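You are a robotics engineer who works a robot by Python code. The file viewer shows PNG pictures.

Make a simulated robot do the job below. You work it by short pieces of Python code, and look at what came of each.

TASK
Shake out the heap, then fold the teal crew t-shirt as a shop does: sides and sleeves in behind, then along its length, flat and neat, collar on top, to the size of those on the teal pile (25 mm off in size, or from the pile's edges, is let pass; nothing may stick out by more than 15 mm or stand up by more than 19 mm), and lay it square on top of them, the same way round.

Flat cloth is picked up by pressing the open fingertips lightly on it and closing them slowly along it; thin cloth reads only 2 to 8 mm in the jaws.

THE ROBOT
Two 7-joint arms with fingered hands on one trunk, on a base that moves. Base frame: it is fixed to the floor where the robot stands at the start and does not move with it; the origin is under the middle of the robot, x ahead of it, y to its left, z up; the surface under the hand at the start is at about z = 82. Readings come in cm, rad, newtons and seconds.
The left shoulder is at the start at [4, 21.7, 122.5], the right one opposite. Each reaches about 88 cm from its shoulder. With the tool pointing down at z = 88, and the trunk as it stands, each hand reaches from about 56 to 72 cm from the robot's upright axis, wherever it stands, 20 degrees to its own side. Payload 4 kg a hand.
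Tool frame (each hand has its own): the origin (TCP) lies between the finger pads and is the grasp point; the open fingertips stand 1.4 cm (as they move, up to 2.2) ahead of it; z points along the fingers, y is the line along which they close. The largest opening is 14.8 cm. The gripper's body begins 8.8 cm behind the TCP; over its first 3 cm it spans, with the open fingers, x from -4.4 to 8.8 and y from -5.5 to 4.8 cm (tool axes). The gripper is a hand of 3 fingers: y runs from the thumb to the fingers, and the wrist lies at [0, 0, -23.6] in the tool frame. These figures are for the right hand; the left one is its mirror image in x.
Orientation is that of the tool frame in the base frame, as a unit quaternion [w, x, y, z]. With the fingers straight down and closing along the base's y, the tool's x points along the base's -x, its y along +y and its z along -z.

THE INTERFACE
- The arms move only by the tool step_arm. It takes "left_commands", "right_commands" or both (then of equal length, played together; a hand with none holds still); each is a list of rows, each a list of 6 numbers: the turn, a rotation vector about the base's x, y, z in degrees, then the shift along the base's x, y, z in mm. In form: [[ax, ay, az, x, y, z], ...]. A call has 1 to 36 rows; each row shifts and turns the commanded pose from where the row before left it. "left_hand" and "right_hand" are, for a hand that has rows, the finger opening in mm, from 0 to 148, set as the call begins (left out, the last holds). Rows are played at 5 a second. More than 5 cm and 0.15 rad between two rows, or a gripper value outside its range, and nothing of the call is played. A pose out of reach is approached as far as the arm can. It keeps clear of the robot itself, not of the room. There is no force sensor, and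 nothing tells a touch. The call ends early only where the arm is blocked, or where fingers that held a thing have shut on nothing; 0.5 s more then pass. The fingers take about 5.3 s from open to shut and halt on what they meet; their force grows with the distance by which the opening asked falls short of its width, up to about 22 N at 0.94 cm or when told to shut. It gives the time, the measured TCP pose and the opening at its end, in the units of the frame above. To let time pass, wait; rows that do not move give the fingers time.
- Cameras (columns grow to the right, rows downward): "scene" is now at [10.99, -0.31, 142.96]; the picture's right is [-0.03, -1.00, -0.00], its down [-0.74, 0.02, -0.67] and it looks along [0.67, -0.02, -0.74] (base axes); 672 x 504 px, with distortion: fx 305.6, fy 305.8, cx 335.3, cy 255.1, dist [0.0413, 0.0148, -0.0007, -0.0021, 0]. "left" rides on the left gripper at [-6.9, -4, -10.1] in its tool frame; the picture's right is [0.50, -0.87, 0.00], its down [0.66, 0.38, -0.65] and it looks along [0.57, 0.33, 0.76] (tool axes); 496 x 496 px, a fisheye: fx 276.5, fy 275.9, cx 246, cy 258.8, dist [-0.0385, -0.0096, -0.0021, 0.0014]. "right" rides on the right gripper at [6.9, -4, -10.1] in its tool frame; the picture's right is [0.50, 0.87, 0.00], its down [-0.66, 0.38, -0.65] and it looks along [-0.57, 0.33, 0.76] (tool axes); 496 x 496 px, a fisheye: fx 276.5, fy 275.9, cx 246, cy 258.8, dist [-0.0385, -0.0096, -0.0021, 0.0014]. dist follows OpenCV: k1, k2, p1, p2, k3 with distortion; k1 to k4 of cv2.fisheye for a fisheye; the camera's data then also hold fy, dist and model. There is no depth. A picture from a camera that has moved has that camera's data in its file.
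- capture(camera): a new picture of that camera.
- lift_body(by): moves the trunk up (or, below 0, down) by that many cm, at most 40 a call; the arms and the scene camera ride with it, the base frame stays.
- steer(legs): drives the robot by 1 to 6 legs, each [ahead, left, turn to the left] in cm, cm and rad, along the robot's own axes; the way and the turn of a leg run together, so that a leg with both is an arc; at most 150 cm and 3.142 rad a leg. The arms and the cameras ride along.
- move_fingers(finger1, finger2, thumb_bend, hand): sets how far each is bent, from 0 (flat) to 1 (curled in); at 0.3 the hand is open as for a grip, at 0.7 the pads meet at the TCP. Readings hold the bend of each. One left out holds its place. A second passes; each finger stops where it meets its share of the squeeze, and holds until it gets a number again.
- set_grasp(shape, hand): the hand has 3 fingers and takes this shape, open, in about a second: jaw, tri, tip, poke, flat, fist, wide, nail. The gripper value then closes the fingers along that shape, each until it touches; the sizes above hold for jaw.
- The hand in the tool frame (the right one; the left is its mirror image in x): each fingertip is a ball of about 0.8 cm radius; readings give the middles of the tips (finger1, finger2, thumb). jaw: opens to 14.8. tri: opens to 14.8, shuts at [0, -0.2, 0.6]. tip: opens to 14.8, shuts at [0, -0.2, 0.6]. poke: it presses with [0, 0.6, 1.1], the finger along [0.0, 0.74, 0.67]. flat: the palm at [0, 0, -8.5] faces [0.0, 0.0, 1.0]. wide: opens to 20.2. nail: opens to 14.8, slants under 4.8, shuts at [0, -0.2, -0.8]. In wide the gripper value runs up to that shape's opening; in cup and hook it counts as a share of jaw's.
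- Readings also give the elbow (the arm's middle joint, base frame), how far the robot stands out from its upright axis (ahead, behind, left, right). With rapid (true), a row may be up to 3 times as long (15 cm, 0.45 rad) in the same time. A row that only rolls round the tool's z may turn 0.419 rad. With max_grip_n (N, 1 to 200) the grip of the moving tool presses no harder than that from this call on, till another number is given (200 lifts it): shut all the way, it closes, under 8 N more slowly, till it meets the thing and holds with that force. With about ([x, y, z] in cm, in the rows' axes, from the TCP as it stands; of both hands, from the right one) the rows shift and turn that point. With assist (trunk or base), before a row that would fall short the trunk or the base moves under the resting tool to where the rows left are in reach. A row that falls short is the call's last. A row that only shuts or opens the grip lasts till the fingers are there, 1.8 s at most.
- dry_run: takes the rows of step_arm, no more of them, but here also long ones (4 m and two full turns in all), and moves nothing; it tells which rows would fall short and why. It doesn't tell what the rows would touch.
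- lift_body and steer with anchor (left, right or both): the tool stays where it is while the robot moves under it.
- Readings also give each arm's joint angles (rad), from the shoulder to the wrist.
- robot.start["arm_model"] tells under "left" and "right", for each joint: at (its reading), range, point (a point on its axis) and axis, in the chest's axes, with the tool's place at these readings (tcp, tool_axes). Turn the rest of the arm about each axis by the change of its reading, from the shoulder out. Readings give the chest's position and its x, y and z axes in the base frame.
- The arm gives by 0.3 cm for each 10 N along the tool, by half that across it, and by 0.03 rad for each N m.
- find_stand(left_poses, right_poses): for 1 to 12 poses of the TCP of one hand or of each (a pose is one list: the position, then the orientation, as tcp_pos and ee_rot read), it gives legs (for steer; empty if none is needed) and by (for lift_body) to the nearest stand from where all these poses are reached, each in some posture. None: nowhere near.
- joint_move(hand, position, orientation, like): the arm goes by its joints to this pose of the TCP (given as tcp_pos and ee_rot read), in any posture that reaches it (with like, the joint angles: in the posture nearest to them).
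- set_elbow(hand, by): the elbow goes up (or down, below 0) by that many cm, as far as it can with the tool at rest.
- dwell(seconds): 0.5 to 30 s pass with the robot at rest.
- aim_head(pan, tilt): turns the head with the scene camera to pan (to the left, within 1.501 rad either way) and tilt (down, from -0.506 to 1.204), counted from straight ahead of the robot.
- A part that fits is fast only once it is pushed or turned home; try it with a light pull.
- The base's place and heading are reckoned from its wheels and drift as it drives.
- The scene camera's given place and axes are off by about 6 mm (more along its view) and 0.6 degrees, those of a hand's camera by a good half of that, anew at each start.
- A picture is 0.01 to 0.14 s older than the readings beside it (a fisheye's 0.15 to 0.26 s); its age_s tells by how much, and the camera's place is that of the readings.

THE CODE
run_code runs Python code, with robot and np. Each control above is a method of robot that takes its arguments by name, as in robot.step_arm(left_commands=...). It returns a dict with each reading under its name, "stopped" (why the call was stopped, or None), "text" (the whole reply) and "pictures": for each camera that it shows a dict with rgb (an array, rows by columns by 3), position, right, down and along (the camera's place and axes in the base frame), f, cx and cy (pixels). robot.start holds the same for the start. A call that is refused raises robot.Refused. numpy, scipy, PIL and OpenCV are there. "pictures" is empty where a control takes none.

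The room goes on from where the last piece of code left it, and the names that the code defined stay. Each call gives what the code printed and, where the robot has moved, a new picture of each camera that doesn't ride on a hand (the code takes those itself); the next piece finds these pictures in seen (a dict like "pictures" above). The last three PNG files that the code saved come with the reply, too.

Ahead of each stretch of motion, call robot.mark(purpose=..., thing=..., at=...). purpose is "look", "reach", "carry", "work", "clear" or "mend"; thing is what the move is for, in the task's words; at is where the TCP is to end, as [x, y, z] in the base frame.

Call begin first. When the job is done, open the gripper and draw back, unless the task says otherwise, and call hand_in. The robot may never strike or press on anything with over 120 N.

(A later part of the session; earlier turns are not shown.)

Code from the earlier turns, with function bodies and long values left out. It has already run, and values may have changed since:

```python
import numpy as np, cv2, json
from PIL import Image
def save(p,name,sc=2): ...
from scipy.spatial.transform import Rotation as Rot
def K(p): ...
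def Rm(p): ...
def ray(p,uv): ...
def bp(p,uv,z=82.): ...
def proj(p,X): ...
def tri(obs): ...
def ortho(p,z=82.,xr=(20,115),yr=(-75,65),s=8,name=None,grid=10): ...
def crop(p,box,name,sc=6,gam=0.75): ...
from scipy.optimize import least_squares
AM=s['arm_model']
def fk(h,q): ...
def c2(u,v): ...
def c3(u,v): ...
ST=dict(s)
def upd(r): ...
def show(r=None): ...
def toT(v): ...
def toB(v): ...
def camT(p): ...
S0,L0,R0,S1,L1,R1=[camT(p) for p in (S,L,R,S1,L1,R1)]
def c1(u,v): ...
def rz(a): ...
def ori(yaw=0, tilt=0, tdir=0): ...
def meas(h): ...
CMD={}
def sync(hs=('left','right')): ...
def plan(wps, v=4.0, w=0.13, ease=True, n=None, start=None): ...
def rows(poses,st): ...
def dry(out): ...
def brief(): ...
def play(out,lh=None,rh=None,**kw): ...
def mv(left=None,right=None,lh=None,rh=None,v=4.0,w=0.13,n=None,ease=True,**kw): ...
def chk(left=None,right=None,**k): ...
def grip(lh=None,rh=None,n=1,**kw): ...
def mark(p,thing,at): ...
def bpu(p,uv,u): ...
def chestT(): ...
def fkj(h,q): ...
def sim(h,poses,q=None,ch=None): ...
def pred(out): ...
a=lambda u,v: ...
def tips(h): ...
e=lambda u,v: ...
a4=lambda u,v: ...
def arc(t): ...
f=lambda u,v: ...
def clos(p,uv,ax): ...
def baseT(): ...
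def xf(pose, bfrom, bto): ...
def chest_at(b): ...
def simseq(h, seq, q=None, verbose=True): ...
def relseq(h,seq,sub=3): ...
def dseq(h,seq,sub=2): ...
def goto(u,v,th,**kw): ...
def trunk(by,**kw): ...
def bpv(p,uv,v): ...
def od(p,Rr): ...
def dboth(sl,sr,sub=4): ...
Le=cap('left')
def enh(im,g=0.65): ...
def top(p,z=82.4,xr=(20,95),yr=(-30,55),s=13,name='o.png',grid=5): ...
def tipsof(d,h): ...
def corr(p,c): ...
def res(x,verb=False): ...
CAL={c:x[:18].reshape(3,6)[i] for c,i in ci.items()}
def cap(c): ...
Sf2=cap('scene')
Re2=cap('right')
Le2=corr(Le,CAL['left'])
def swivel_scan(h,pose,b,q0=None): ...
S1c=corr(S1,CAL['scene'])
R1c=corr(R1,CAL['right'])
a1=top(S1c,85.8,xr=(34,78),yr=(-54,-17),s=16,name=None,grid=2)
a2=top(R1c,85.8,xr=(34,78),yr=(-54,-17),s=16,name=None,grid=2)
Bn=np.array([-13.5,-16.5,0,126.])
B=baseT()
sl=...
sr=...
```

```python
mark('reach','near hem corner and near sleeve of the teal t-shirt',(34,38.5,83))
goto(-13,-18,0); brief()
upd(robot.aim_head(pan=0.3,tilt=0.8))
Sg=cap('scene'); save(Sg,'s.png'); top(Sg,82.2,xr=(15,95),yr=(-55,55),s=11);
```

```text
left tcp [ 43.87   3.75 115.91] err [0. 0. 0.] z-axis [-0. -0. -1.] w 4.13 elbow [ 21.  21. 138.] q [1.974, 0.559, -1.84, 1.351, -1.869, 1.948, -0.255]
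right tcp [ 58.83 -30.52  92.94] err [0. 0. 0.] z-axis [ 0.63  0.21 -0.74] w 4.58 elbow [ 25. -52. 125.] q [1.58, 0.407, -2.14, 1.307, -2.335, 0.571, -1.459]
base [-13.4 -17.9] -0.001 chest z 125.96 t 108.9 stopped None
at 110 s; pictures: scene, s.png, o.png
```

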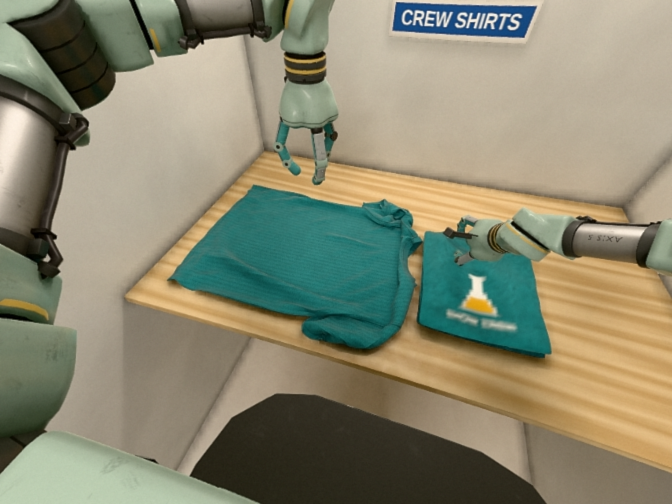

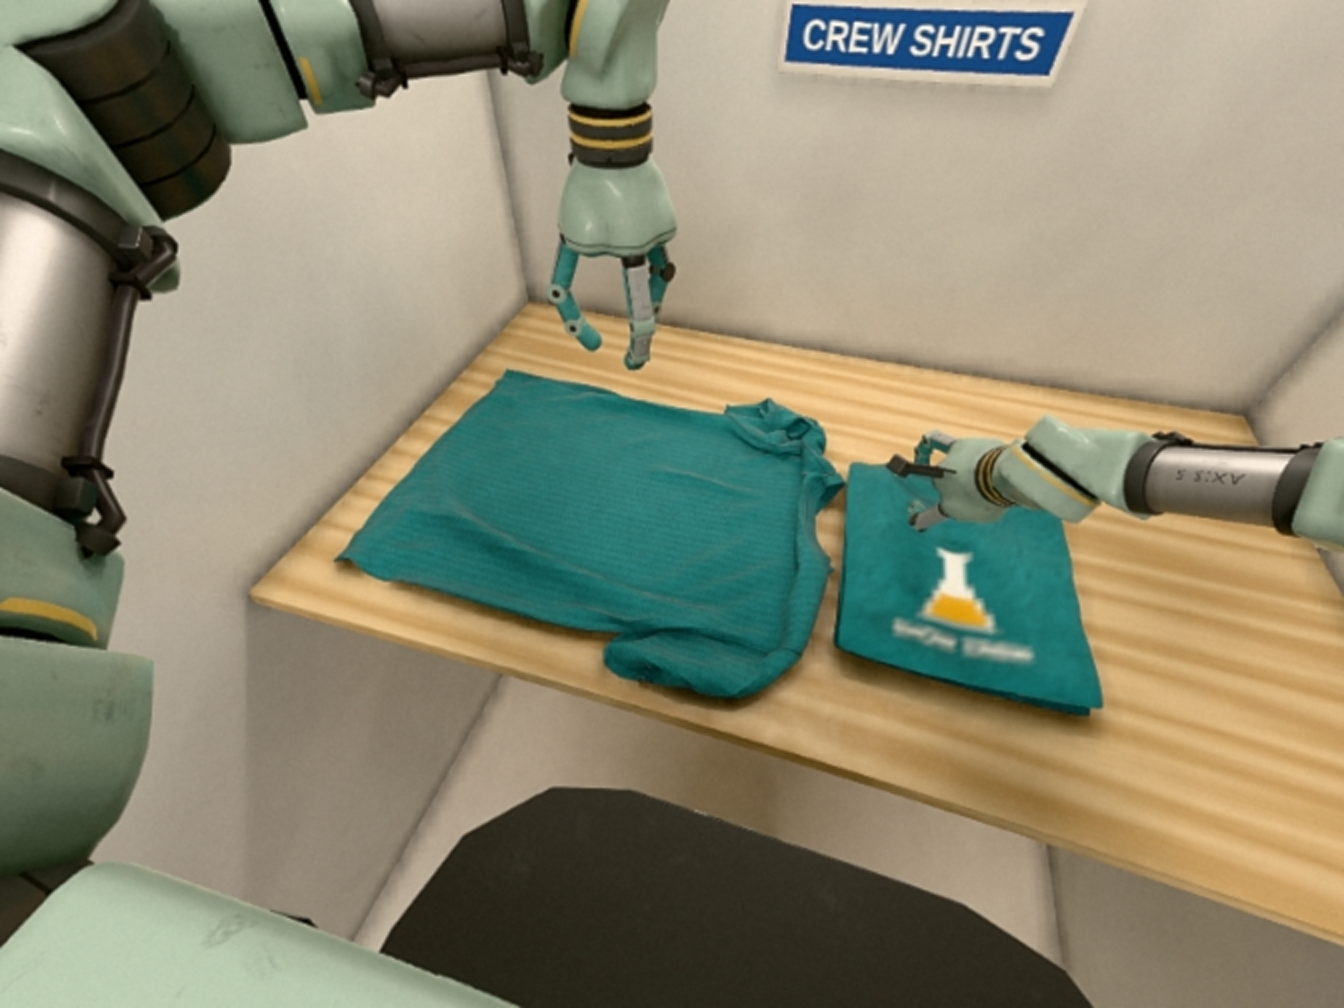

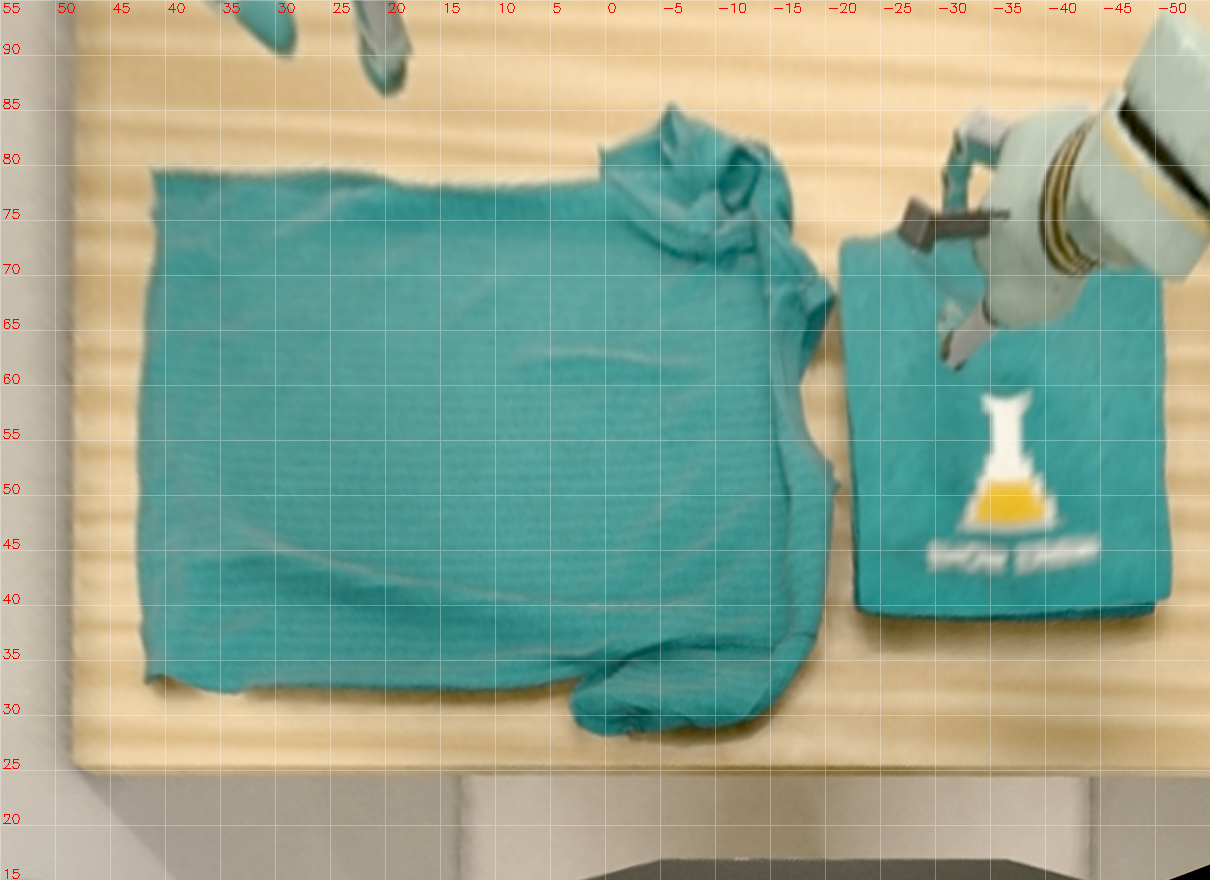

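```python
Wl=[((39,22,107),ori(140)),((35,36.5,97),ori(200)),((34,38.3,92),ori(210))]
Wr=[((48,-22,99),ori(235,25,20)),((33,-8,98),ori(215,4,20)),((30,-5,94),ori(210))]
pred(plan({'left':Wl,'right':Wr})); mv(left=Wl,right=Wr,lh=60,rh=60); brief()
Lg=cap('left'); Rg=cap('right'); crop(Lg,(0,0,496,496),'l.png',2,0.7); crop(Rg,(0,0,496,496),'r.png',2.4,0.8)
crop(Sg,(285,300,415,365),'s.png',9,0.5)
```

```text
left rows 22 elbow end [  7.  36. 123.] max v 36.0 min z 123.0 q end [ 1.42  1.18 -1.71  1.22 -1.98  1.54  1.69] qmin [ 1.4  0.6 -1.8  1.2 -2.1  1.5 -0.2] qmax [ 2.   1.2 -1.7  1.5 -1.9  1.9  1.7]
right rows 22 elbow end [ 26. -30. 129.] max v -30.0 min z 125.0 q end [ 1.69 -0.18 -2.02  1.42 -1.74  1.33 -0.94] qmin [ 1.6 -0.2 -2.2  1.3 -2.3  0.6 -1.5] qmax [ 1.8  0.4 -2.   1.6 -1.7  1.3 -0.9]
left tcp [33.92 38.28 91.99] err [-0.08 -0.02 -0.01] z-axis [-0. -0. -1.] w 6.02 elbow [  7.  37. 123.] q [1.412, 1.199, -1.681, 1.258, -2.005, 1.555, 1.696]
right tcp [29.98 -5.13 94.03] err [-0.02 -0.13  0.03] z-axis [ 0. -0. -1.] w 6.02 elbow [ 26. -31. 129.] q [1.693, -0.169, -2.007, 1.456, -1.77, 1.339, -0.909]
base [-13.4 -17.9] -0.001 chest z 125.96 t 115.7 stopped None
at 116 s; pictures: scene, l.png, r.png, s.png
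```

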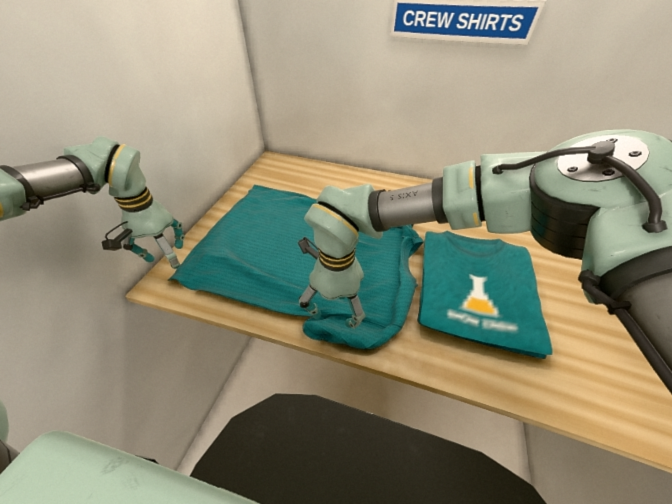

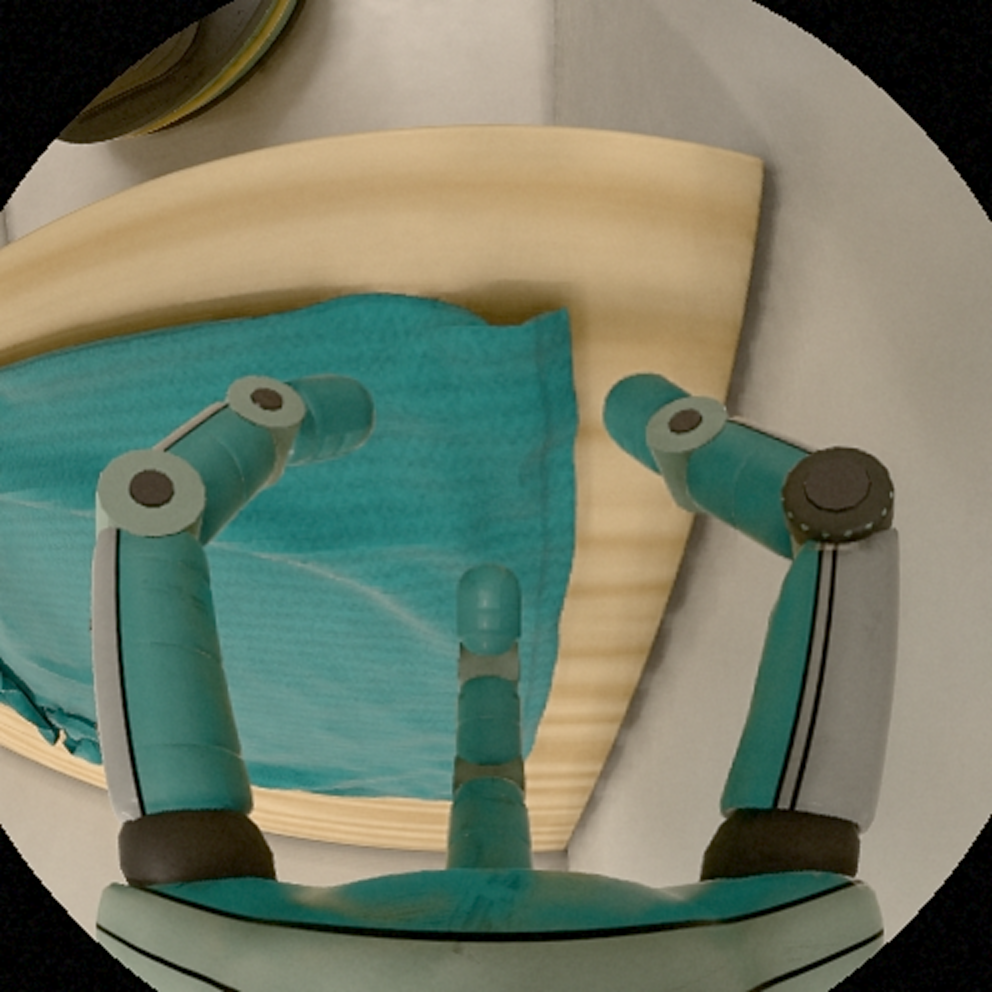

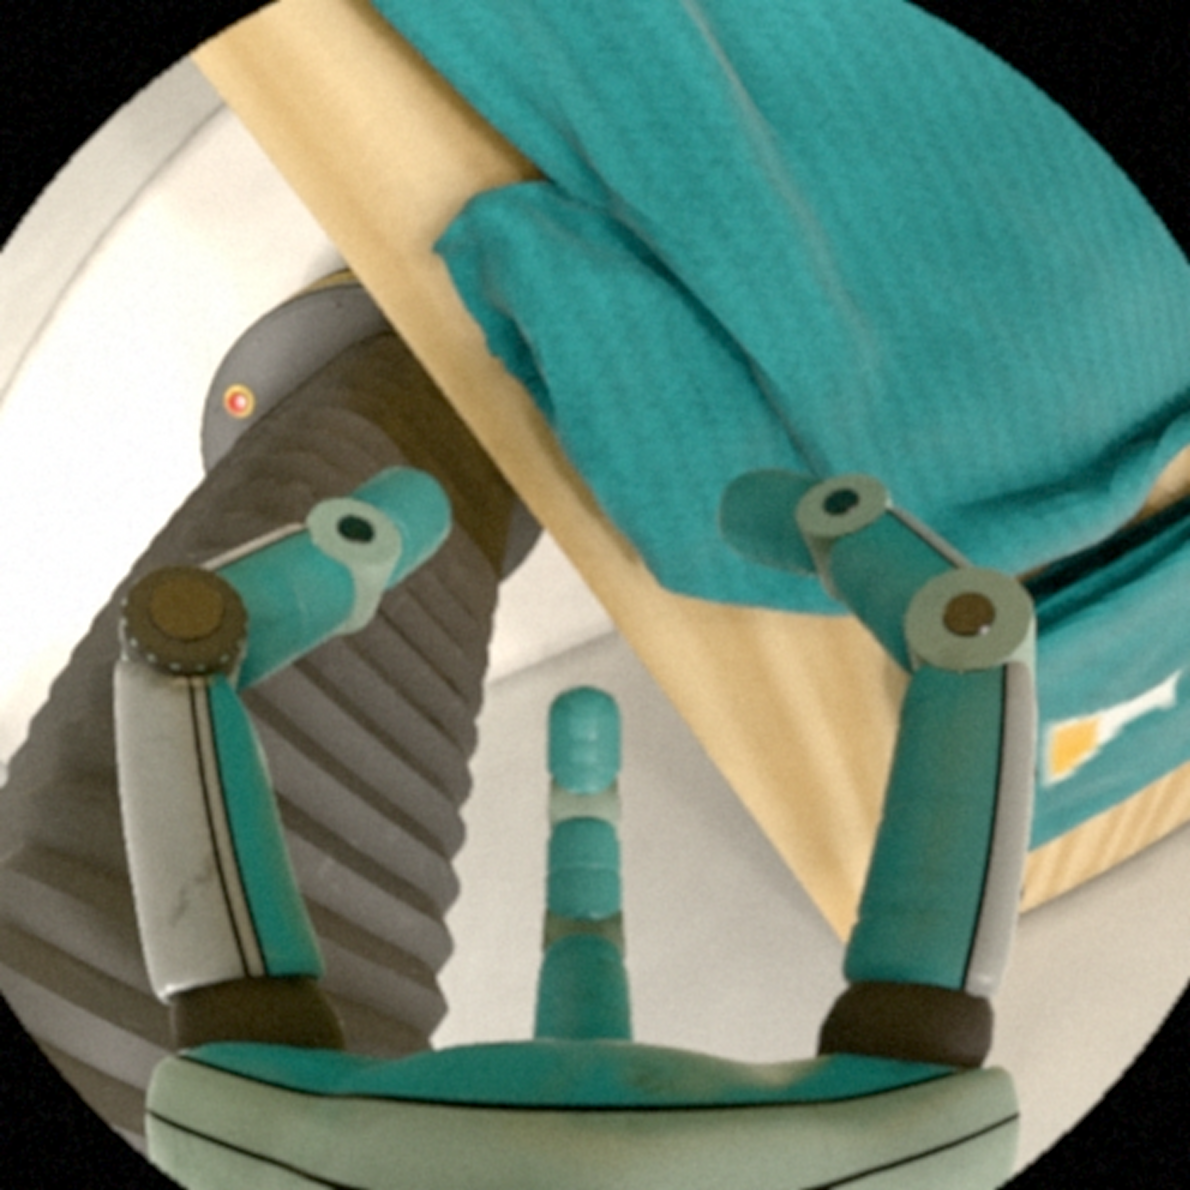

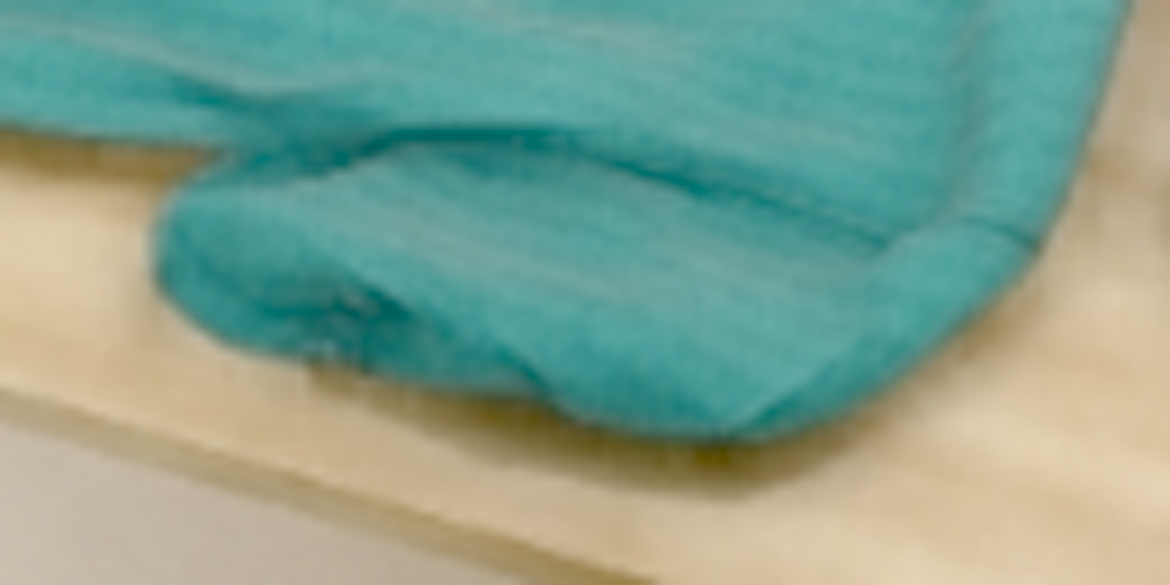

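```python
print(bp(Lg,[[284,155],[255,162],[190,146],[110,160]],82.2).round(1))
print(tri([(Rg,[435/2.4,248/2.4]),(Sg,[285+165/9,300+280/9])]),tri([(Rg,[660/2.4,585/2.4]),(Sg,[285+730/9,300+438/9])]))
def touch():
    for h in ['left','right']:
        p,Rr=meas(h); print(h,'cmd z %.2f'%CMD[h][0][2],'err',(p-CMD[h][0]).round(2),'tips',ST[h+'_fingertips'],ST[h+'_grip_width'])
mv(left=[((33.4,38.3,86),None),((33.4,38.3,83.4),None)],right=[((29.7,-8,87),None),((29.7,-8,83.4),None)],v=2.5); touch()
mv(left=[((33.4,38.3,82.9),None)],right=[((29.7,-8,82.9),None)],ease=False); touch()
```

```text
[[33.2 41.1 82.2]
 [33.8 39.  82.2]
 [32.4 34.2 82.2]
 [32.8 27.4 82.2]]
(array([28.74332028,  2.05855582, 83.30092893]), [0.14, 0.14]) (array([ 28.69952175, -12.78072834,  83.6333254 ]), [0.03, 0.03])
left cmd z 83.40 err [-0.06 -0.08  0.28] tips [[-3.13, 1.91, 0.6], [3.26, 1.85, 0.61], [0.13, -3.76, 0.58]] 6.02
right cmd z 83.40 err [-0.03 -0.12  0.29] tips [[3.29, 1.94, 0.52], [-3.3, 1.94, 0.59], [-0.03, -3.74, 0.59]] 6.05
left cmd z 82.90 err [ 0.06 -0.04  0.65] tips [[-3.31, 1.86, 0.57], [3.2, 1.91, 0.47], [0.13, -3.76, 0.58]] 6.02
right cmd z 82.90 err [ 0.1  -0.08  0.7 ] tips [[3.1, 1.88, 0.52], [-3.3, 1.94, 0.59], [-0.03, -3.74, 0.59]] 5.98
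at 119 s; pictures: scene
```

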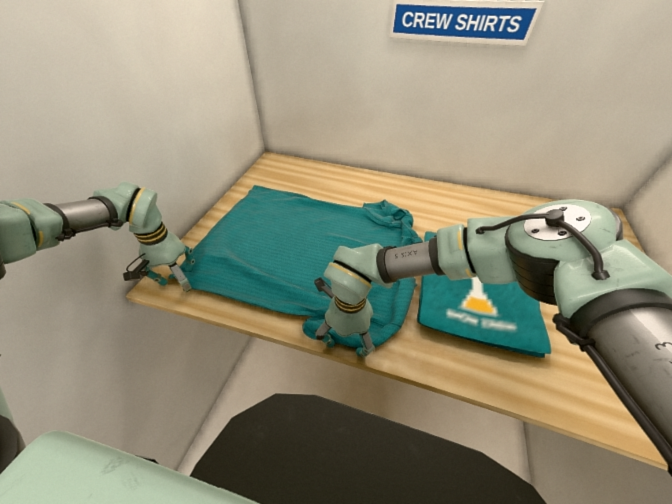

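```python
ZP=83.5
mv(left=[((33.4,38.3,ZP),None)],right=[((29.7,-8,ZP),None)],ease=False)
grip(lh=0,rh=0); 
if max(ST['left_grip_width'],ST['right_grip_width'])>1.0: grip(lh=0,rh=0)
touch()
Lh=cap('left'); Rh=cap('right'); crop(Lh,(80,80,420,420),'l.png',3,0.6); crop(Rh,(80,80,420,420),'r.png',3,0.7)
```

```text
left cmd z 83.50 err [-0.19  0.01  0.17] tips [[-0.48, 0.66, 0.73], [1.4, 0.82, 0.27], [-0.05, -0.09, 0.68]] 0.0
right cmd z 83.50 err [-0.04 -0.09  0.18] tips [[1.08, 0.81, 0.41], [-0.73, 0.75, 0.54], [-0.07, -0.5, 0.63]] 0.17
at 123 s; pictures: scene, l.png, r.png
```

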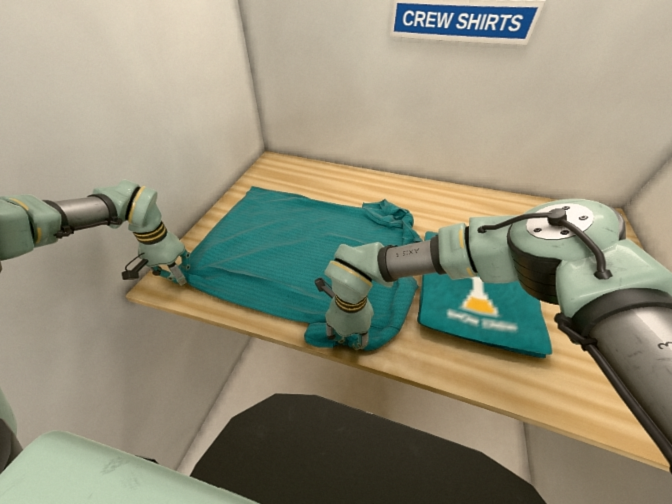

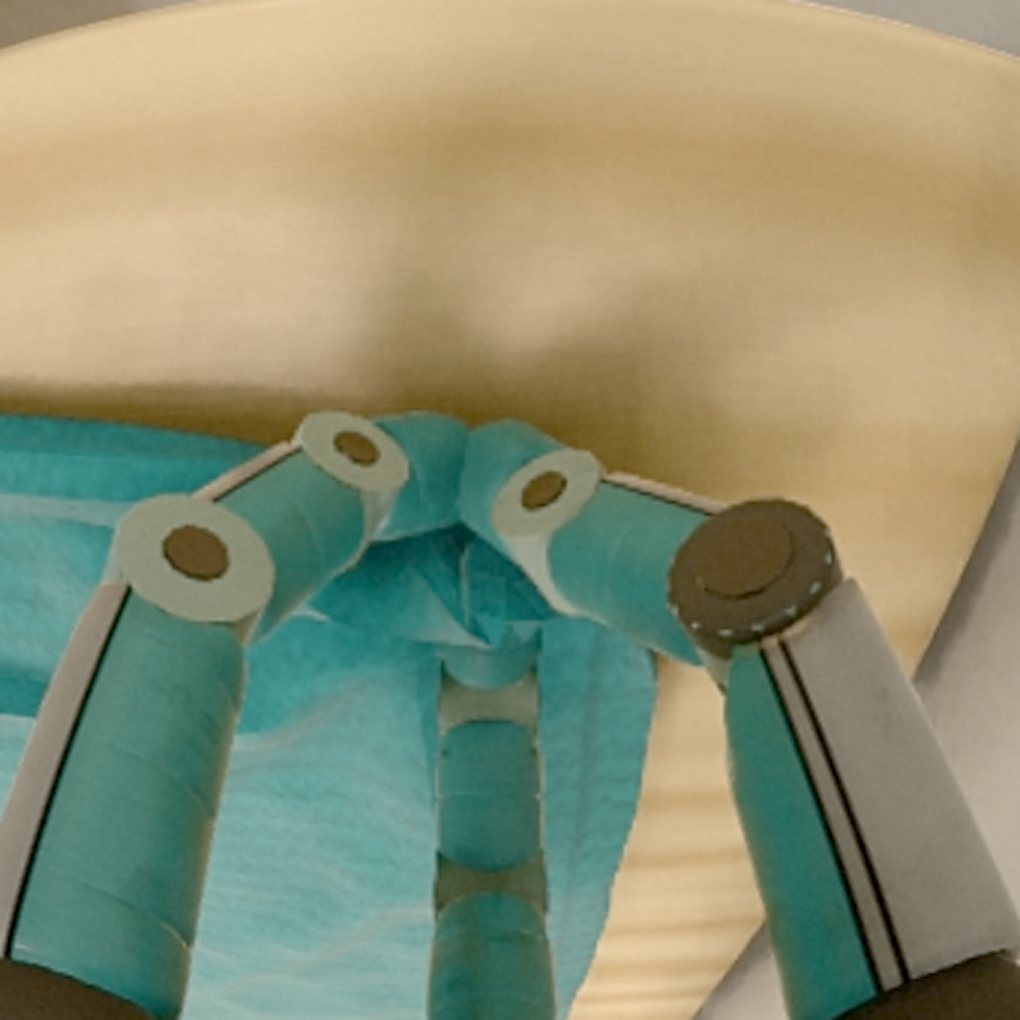

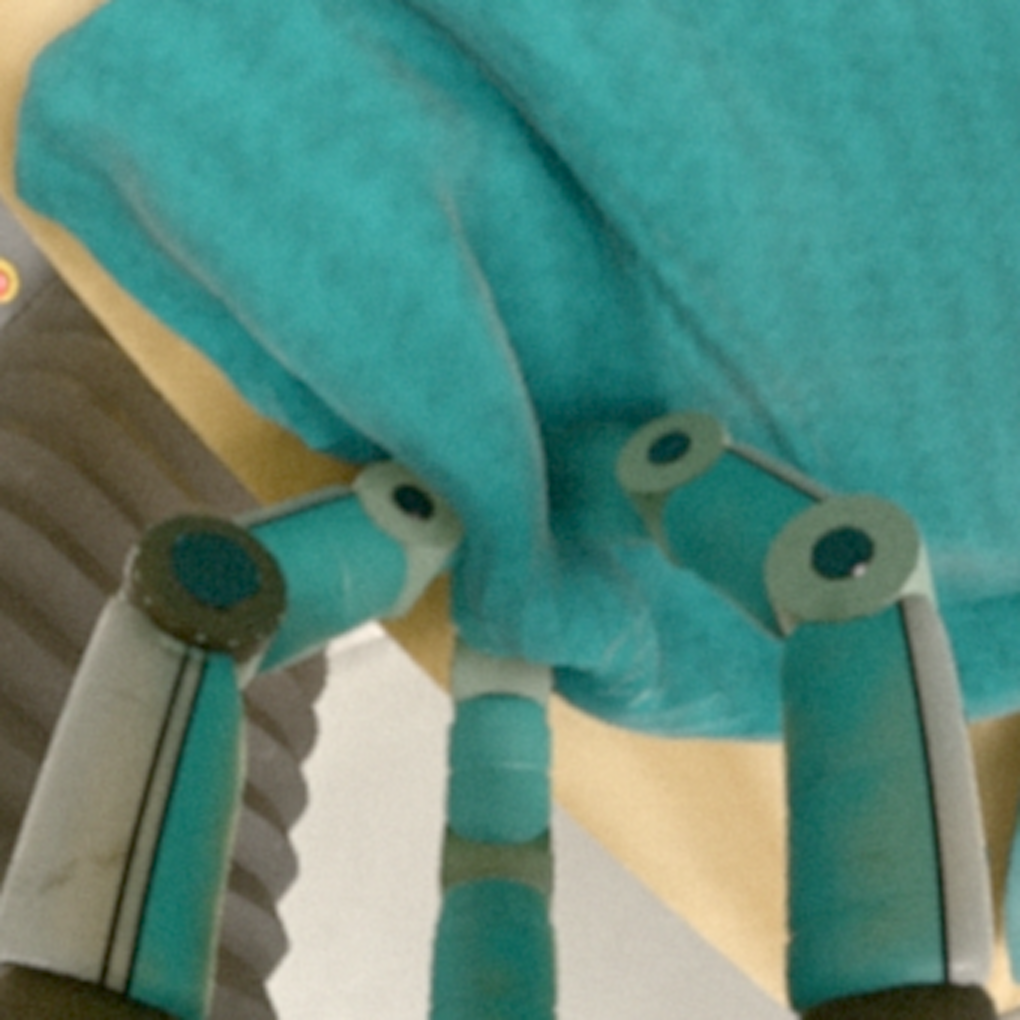

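```python
mark('work','near side of the teal t-shirt (draw smooth, fold in)',(22.5,38.8,85.5))
Wl=[((32.5,38.5,85),None),((22.5,38.8,85.5),None)]; Wr=[((28.3,-8.2,85.3),None),((16.2,-8.3,86),None)]
pred(plan({'left':Wl,'right':Wr})); mv(left=Wl,right=Wr,v=2); brief()
Sh=cap('scene'); crop(Sh,(90,160,470,440),'s.png',3.4,0.65); top(Sh,82.2,xr=(10,90),yr=(-30,55),s=13)
Lh=cap('left'); crop(Lh,(0,0,496,496),'l.png',2,0.6)
```

```text
left rows 6 elbow end [ -2.  40. 123.] max v 40.0 min z 120.0 q end [ 1.22  1.43 -1.73  1.57 -1.98  1.26  1.91] qmin [ 1.2  1.1 -1.7  1.1 -2.   1.3  1.7] qmax [ 1.3  1.4 -1.7  1.6 -1.9  1.3  1.9]
right rows 6 elbow end [ 26. -30. 124.] max v -30.0 min z 123.0 q end [ 1.55 -0.18 -2.12  1.87 -2.11  1.24 -0.33] qmin [ 1.5 -0.2 -2.1  1.4 -2.1  1.2 -0.8] qmax [ 1.6 -0.1 -2.1  1.9 -1.9  1.2 -0.3]
left tcp [22.35 38.77 85.59] err [-0.15 -0.03  0.09] z-axis [-0. -0. -1.] w 0.0 elbow [ -3.  40. 123.] q [1.199, 1.447, -1.7, 1.595, -1.988, 1.262, 1.911]
right tcp [16.18 -8.46 86.07] err [-0.02 -0.16  0.07] z-axis [ 0. -0. -1.] w 0.14 elbow [ 26. -31. 124.] q [1.557, -0.18, -2.121, 1.899, -2.136, 1.253, -0.298]
base [-13.4 -17.9] -0.001 chest z 125.93 t 125.9 stopped None
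at 126 s; pictures: scene, s.png, o.png, l.png
```

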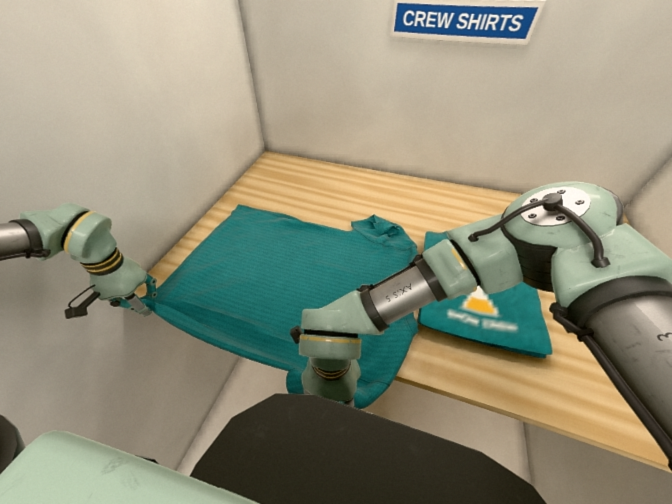

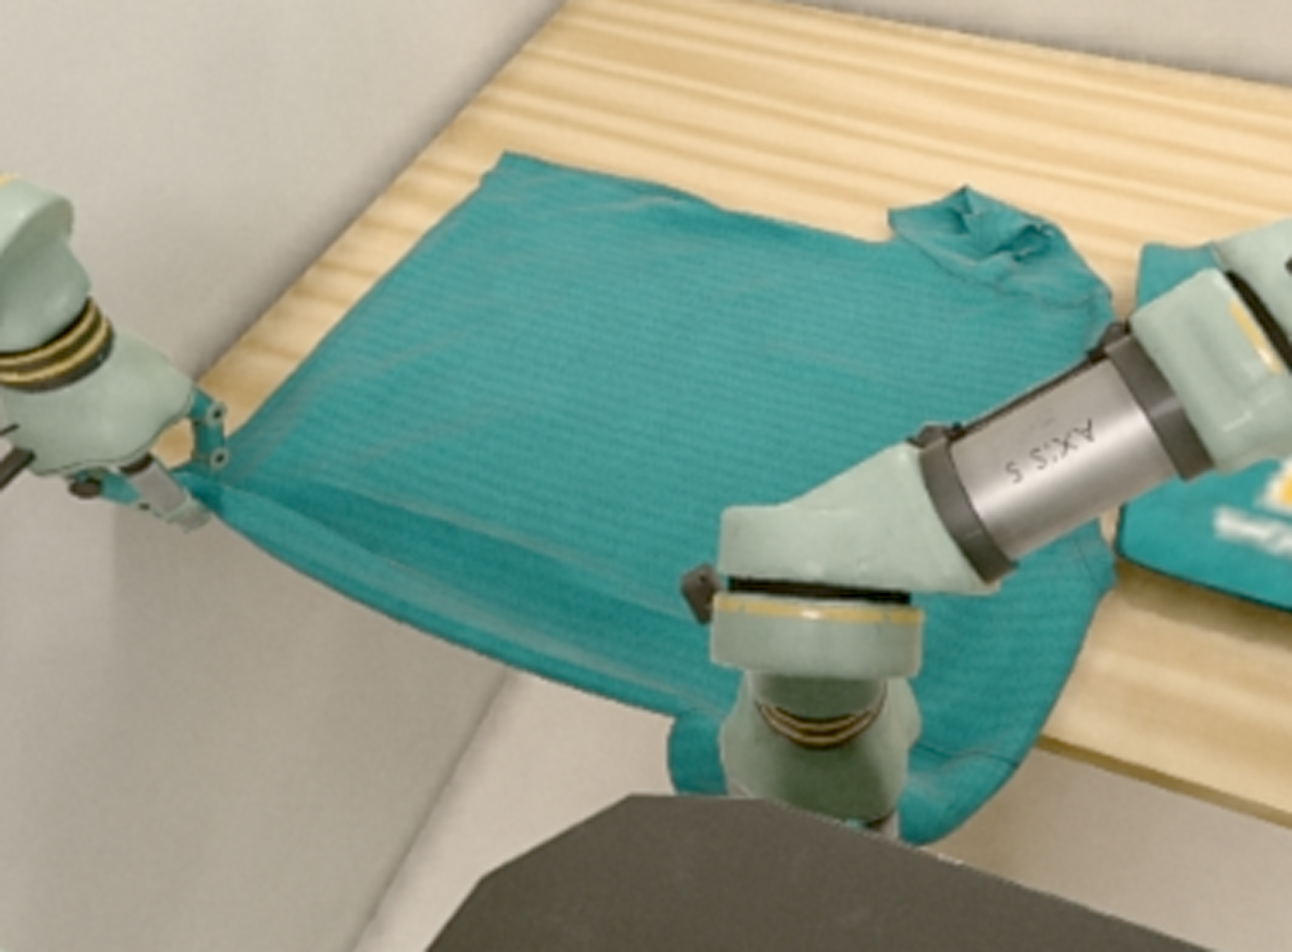

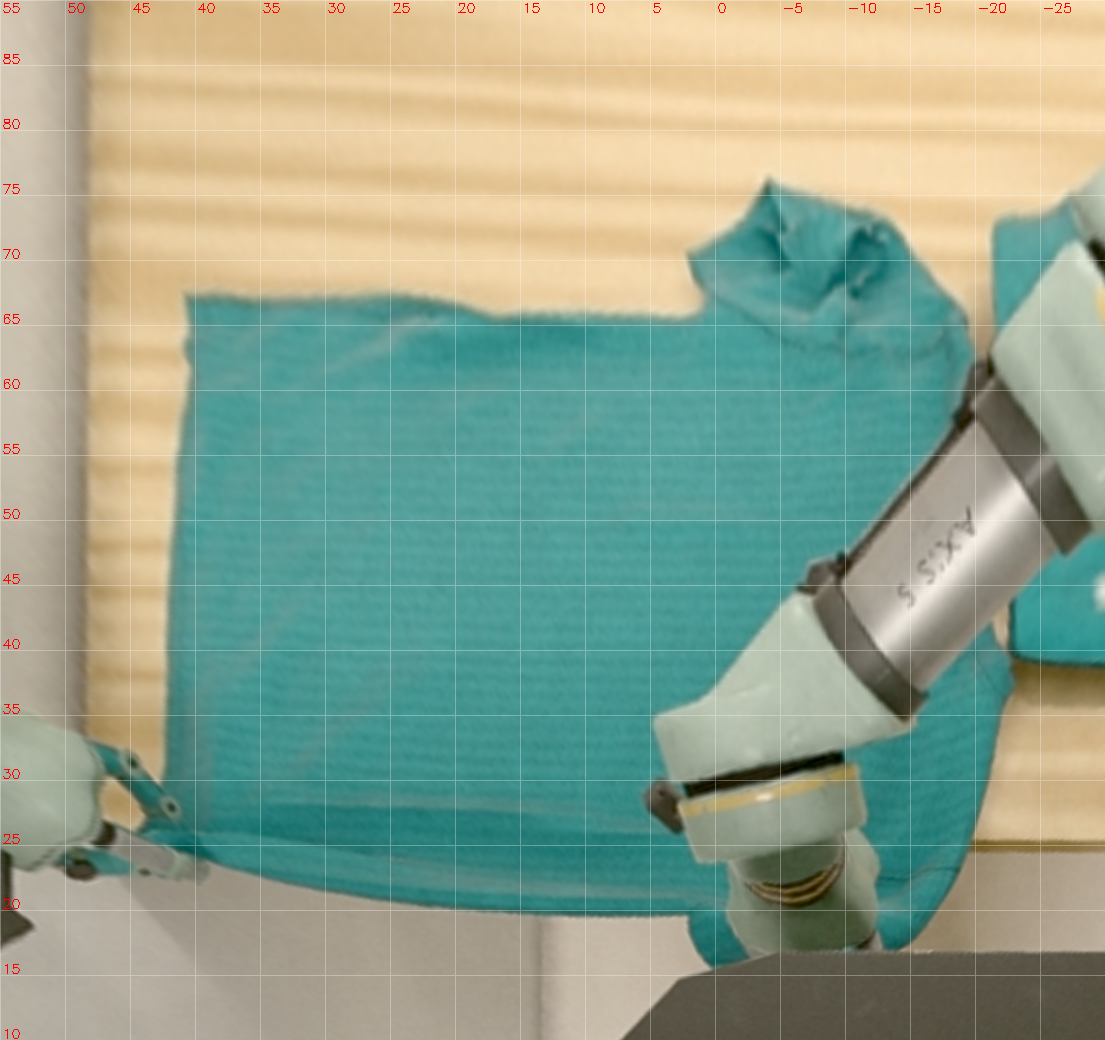

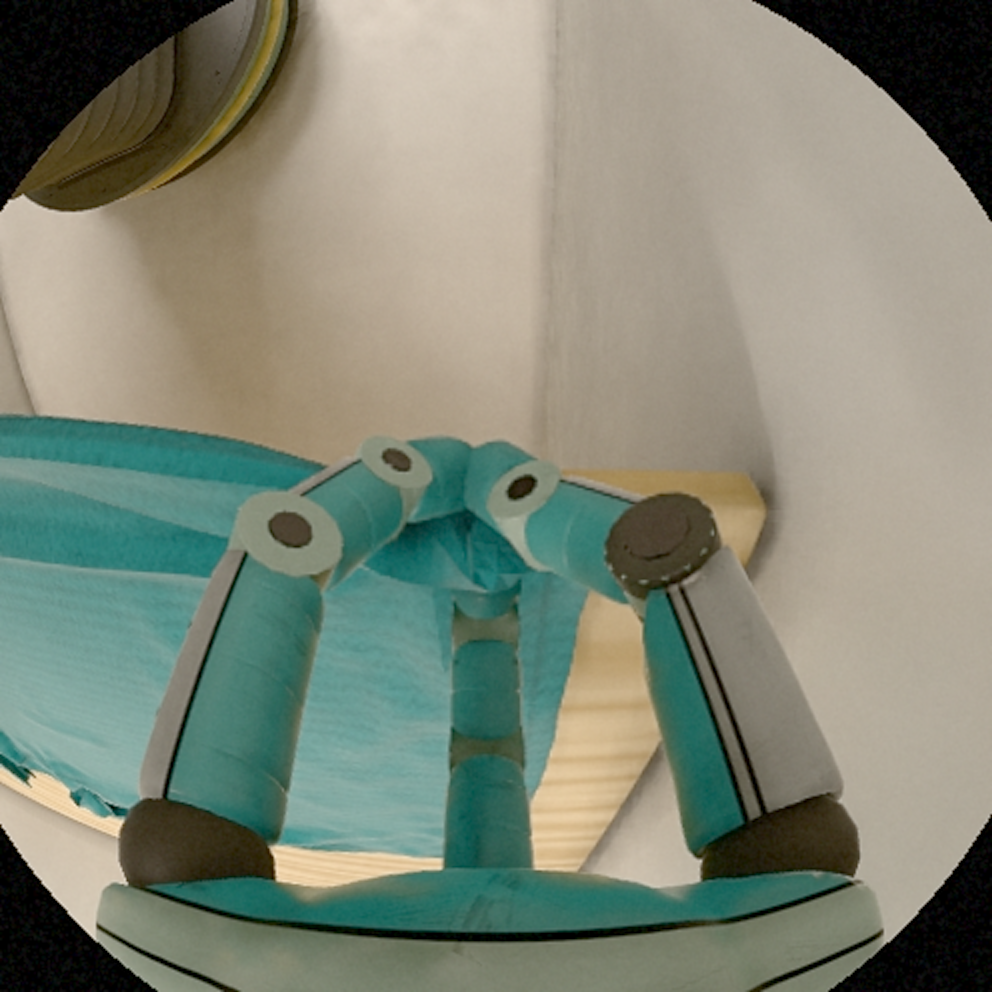

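```python
mark('work','near side and sleeve of the teal t-shirt (fold in)',(35.3,38.8,85))
Wl=[((25.2,38.8,88.8),None),((29.5,38.8,90.4),None),((33.3,38.8,88.6),None),((35.2,38.8,85.6),None)]
Wr=[((20.7,-8.4,92.8),None),((29.7,-8.4,96),None),((38,-8.4,92.2),None),((42,-8.4,86.5),None)]
pred(plan({'left':Wl,'right':Wr})); mv(left=Wl,right=Wr,v=2.2); brief()
Si=cap('scene'); crop(Si,(110,170,470,400),'s.png',3.6,0.65); top(Si,82.4,xr=(20,80),yr=(-30,50),s=15)
Li=cap('left'); Ri=cap('right'); Image.fromarray(cv2.resize(np.hstack([enh(Li['rgb']),enh(Ri['rgb'],.8)]),None,fx=1.5,fy=1.5,interpolation=cv2.INTER_CUBIC)).save('h.png')
```

```text
left rows 11 elbow end [  9.  35. 119.] max v 40.0 min z 119.0 q end [ 1.25  1.08 -1.64  1.04 -1.93  1.41  1.65] qmin [ 1.2  1.1 -1.7  1.  -2.   1.3  1.7] qmax [ 1.3  1.4 -1.6  1.6 -1.9  1.5  1.9]
right rows 11 elbow end [ 25. -28. 120.] max v -28.0 min z 120.0 q end [ 1.45 -0.25 -2.09  0.74 -1.66  1.36 -1.52] qmin [ 1.5 -0.2 -2.1  0.7 -2.1  1.2 -1.5] qmax [ 1.7 -0.1 -2.   1.9 -1.7  1.4 -0.4]
left tcp [35.05 38.79 85.64] err [-0.15 -0.01  0.04] z-axis [-0. -0. -1.] w 0.0 elbow [  9.  35. 120.] q [1.258, 1.101, -1.651, 1.08, -1.927, 1.403, 1.67]
right tcp [41.96 -8.49 86.56] err [-0.04 -0.09  0.06] z-axis [ 0. -0. -1.] w 0.14 elbow [ 25. -29. 121.] q [1.473, -0.223, -2.086, 0.826, -1.684, 1.349, -1.456]
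base [-13.4 -17.9] -0.001 chest z 125.99 t 131.3 stopped None
at 131 s; pictures: scene, s.png, o.png, h.png
```

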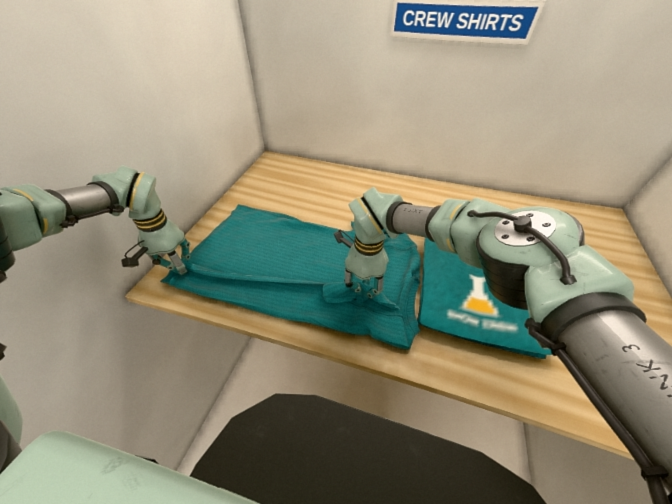

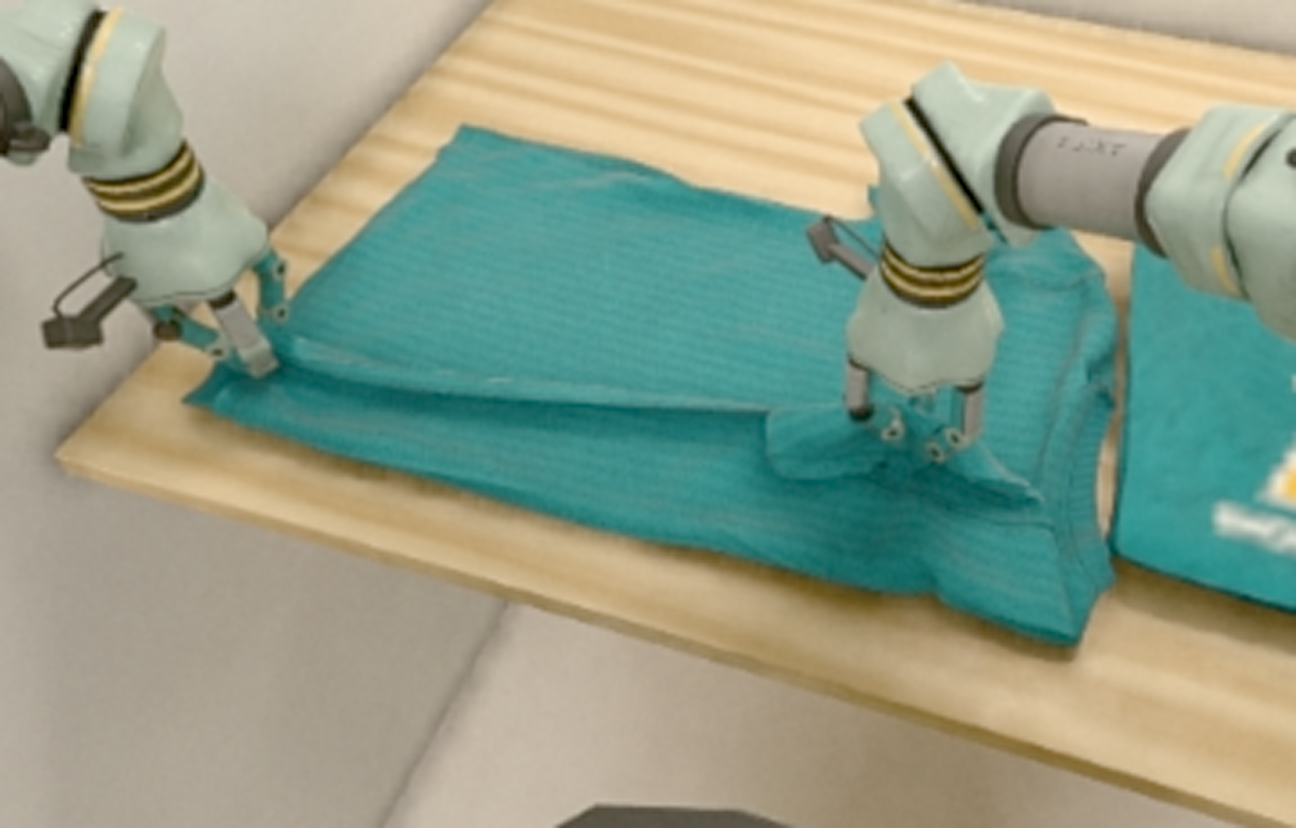

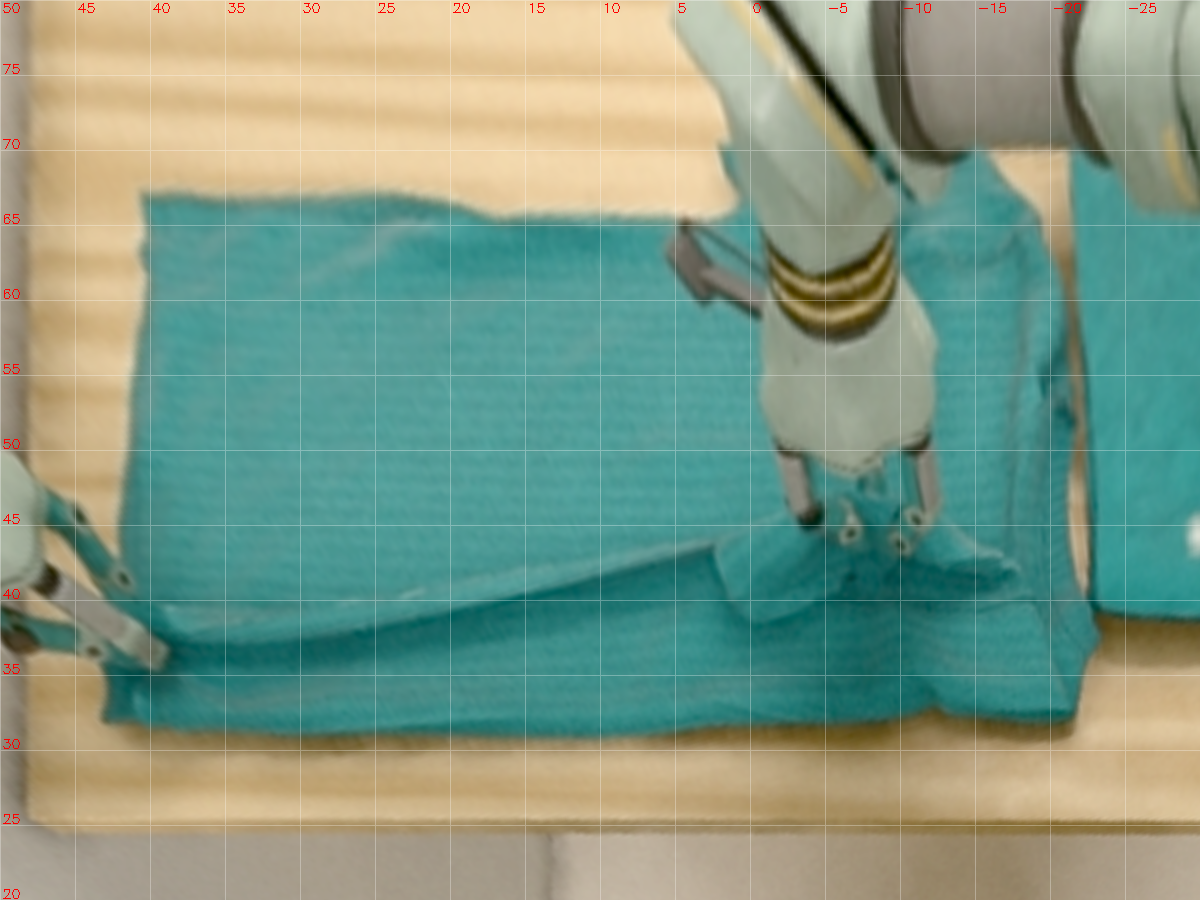

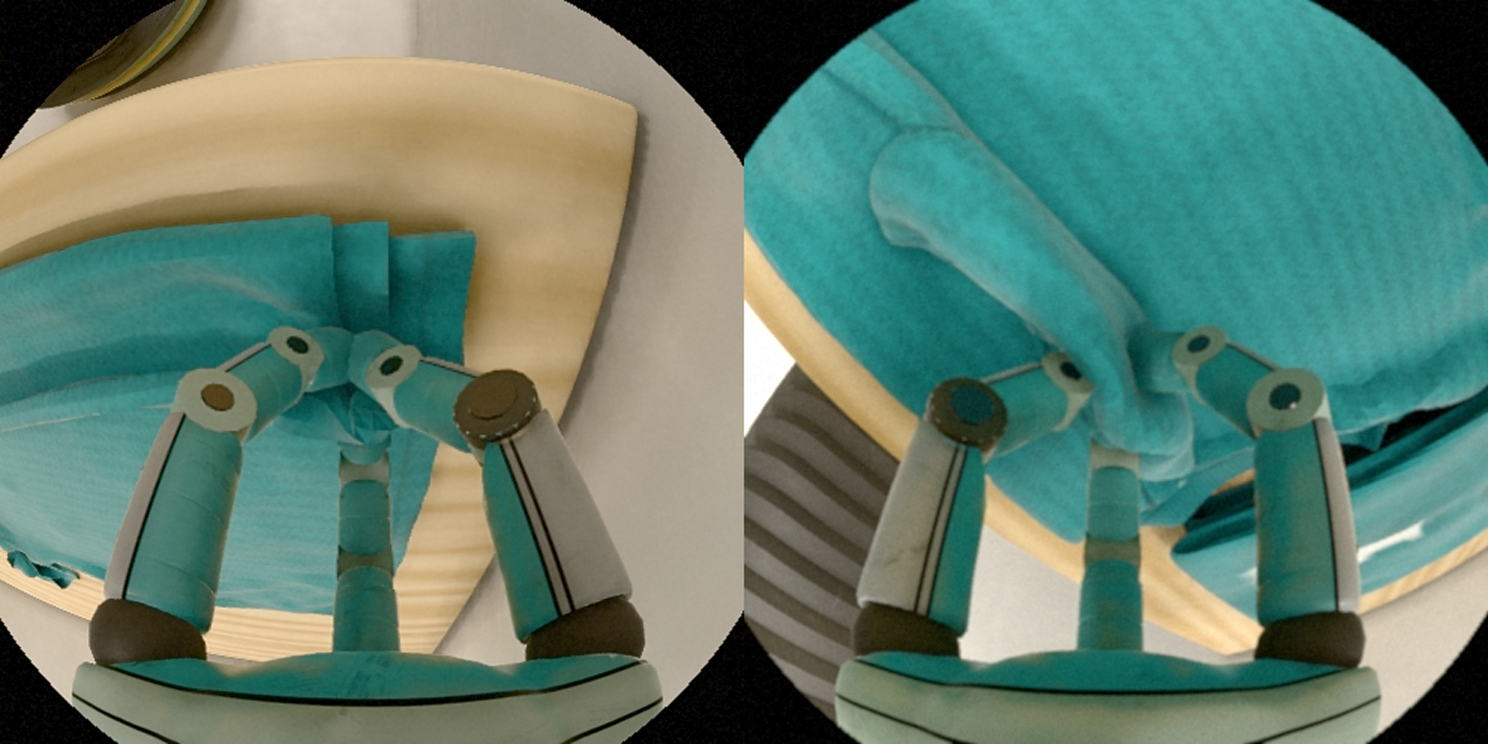

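```python
print(bp(Li,[[316/1.,154],[220,143],[150,150],[60,166]],83.0).round(1))
mv(left=[((35.2,38.8,84.5),None)],right=[((41.5,-8.4,85.2),None)],ease=False)
mark('clear','near side of the teal t-shirt',(38,36,96))
grip(lh=42,rh=45)
mv(left=[((35.6,38.6,89),None),((37,36,96),None)],right=[((41.5,-8.4,90),None),((40,-9,97),None)],v=3); brief()
Sj=cap('scene'); crop(Sj,(110,170,470,400),'s.png',3.6,0.65)
Lj=cap('left'); Rj=cap('right'); crop(Lj,(0,0,496,496),'l.png',2,0.6); crop(Rj,(0,0,496,496),'r.png',2.2,0.8)
```

```text
[[31.8 42.2 83. ]
 [31.3 37.7 83. ]
 [31.4 34.3 83. ]
 [31.5 28.5 83. ]]
left tcp [36.8  36.   96.08] err [-0.2   0.    0.08] z-axis [-0. -0. -1.] w 4.2 elbow [  9.  36. 125.] q [1.504, 1.136, -1.676, 1.239, -2.056, 1.684, 1.684]
right tcp [39.9  -9.13 97.09] err [-0.1  -0.13  0.09] z-axis [ 0.01 -0.   -1.  ] w 4.65 elbow [ 26. -33. 130.] q [1.71, -0.12, -2.021, 1.147, -1.655, 1.433, -1.328]
base [-13.4 -17.9] -0.001 chest z 125.99 t 136.2 stopped None
at 136 s; pictures: scene, s.png, l.png, r.png
```

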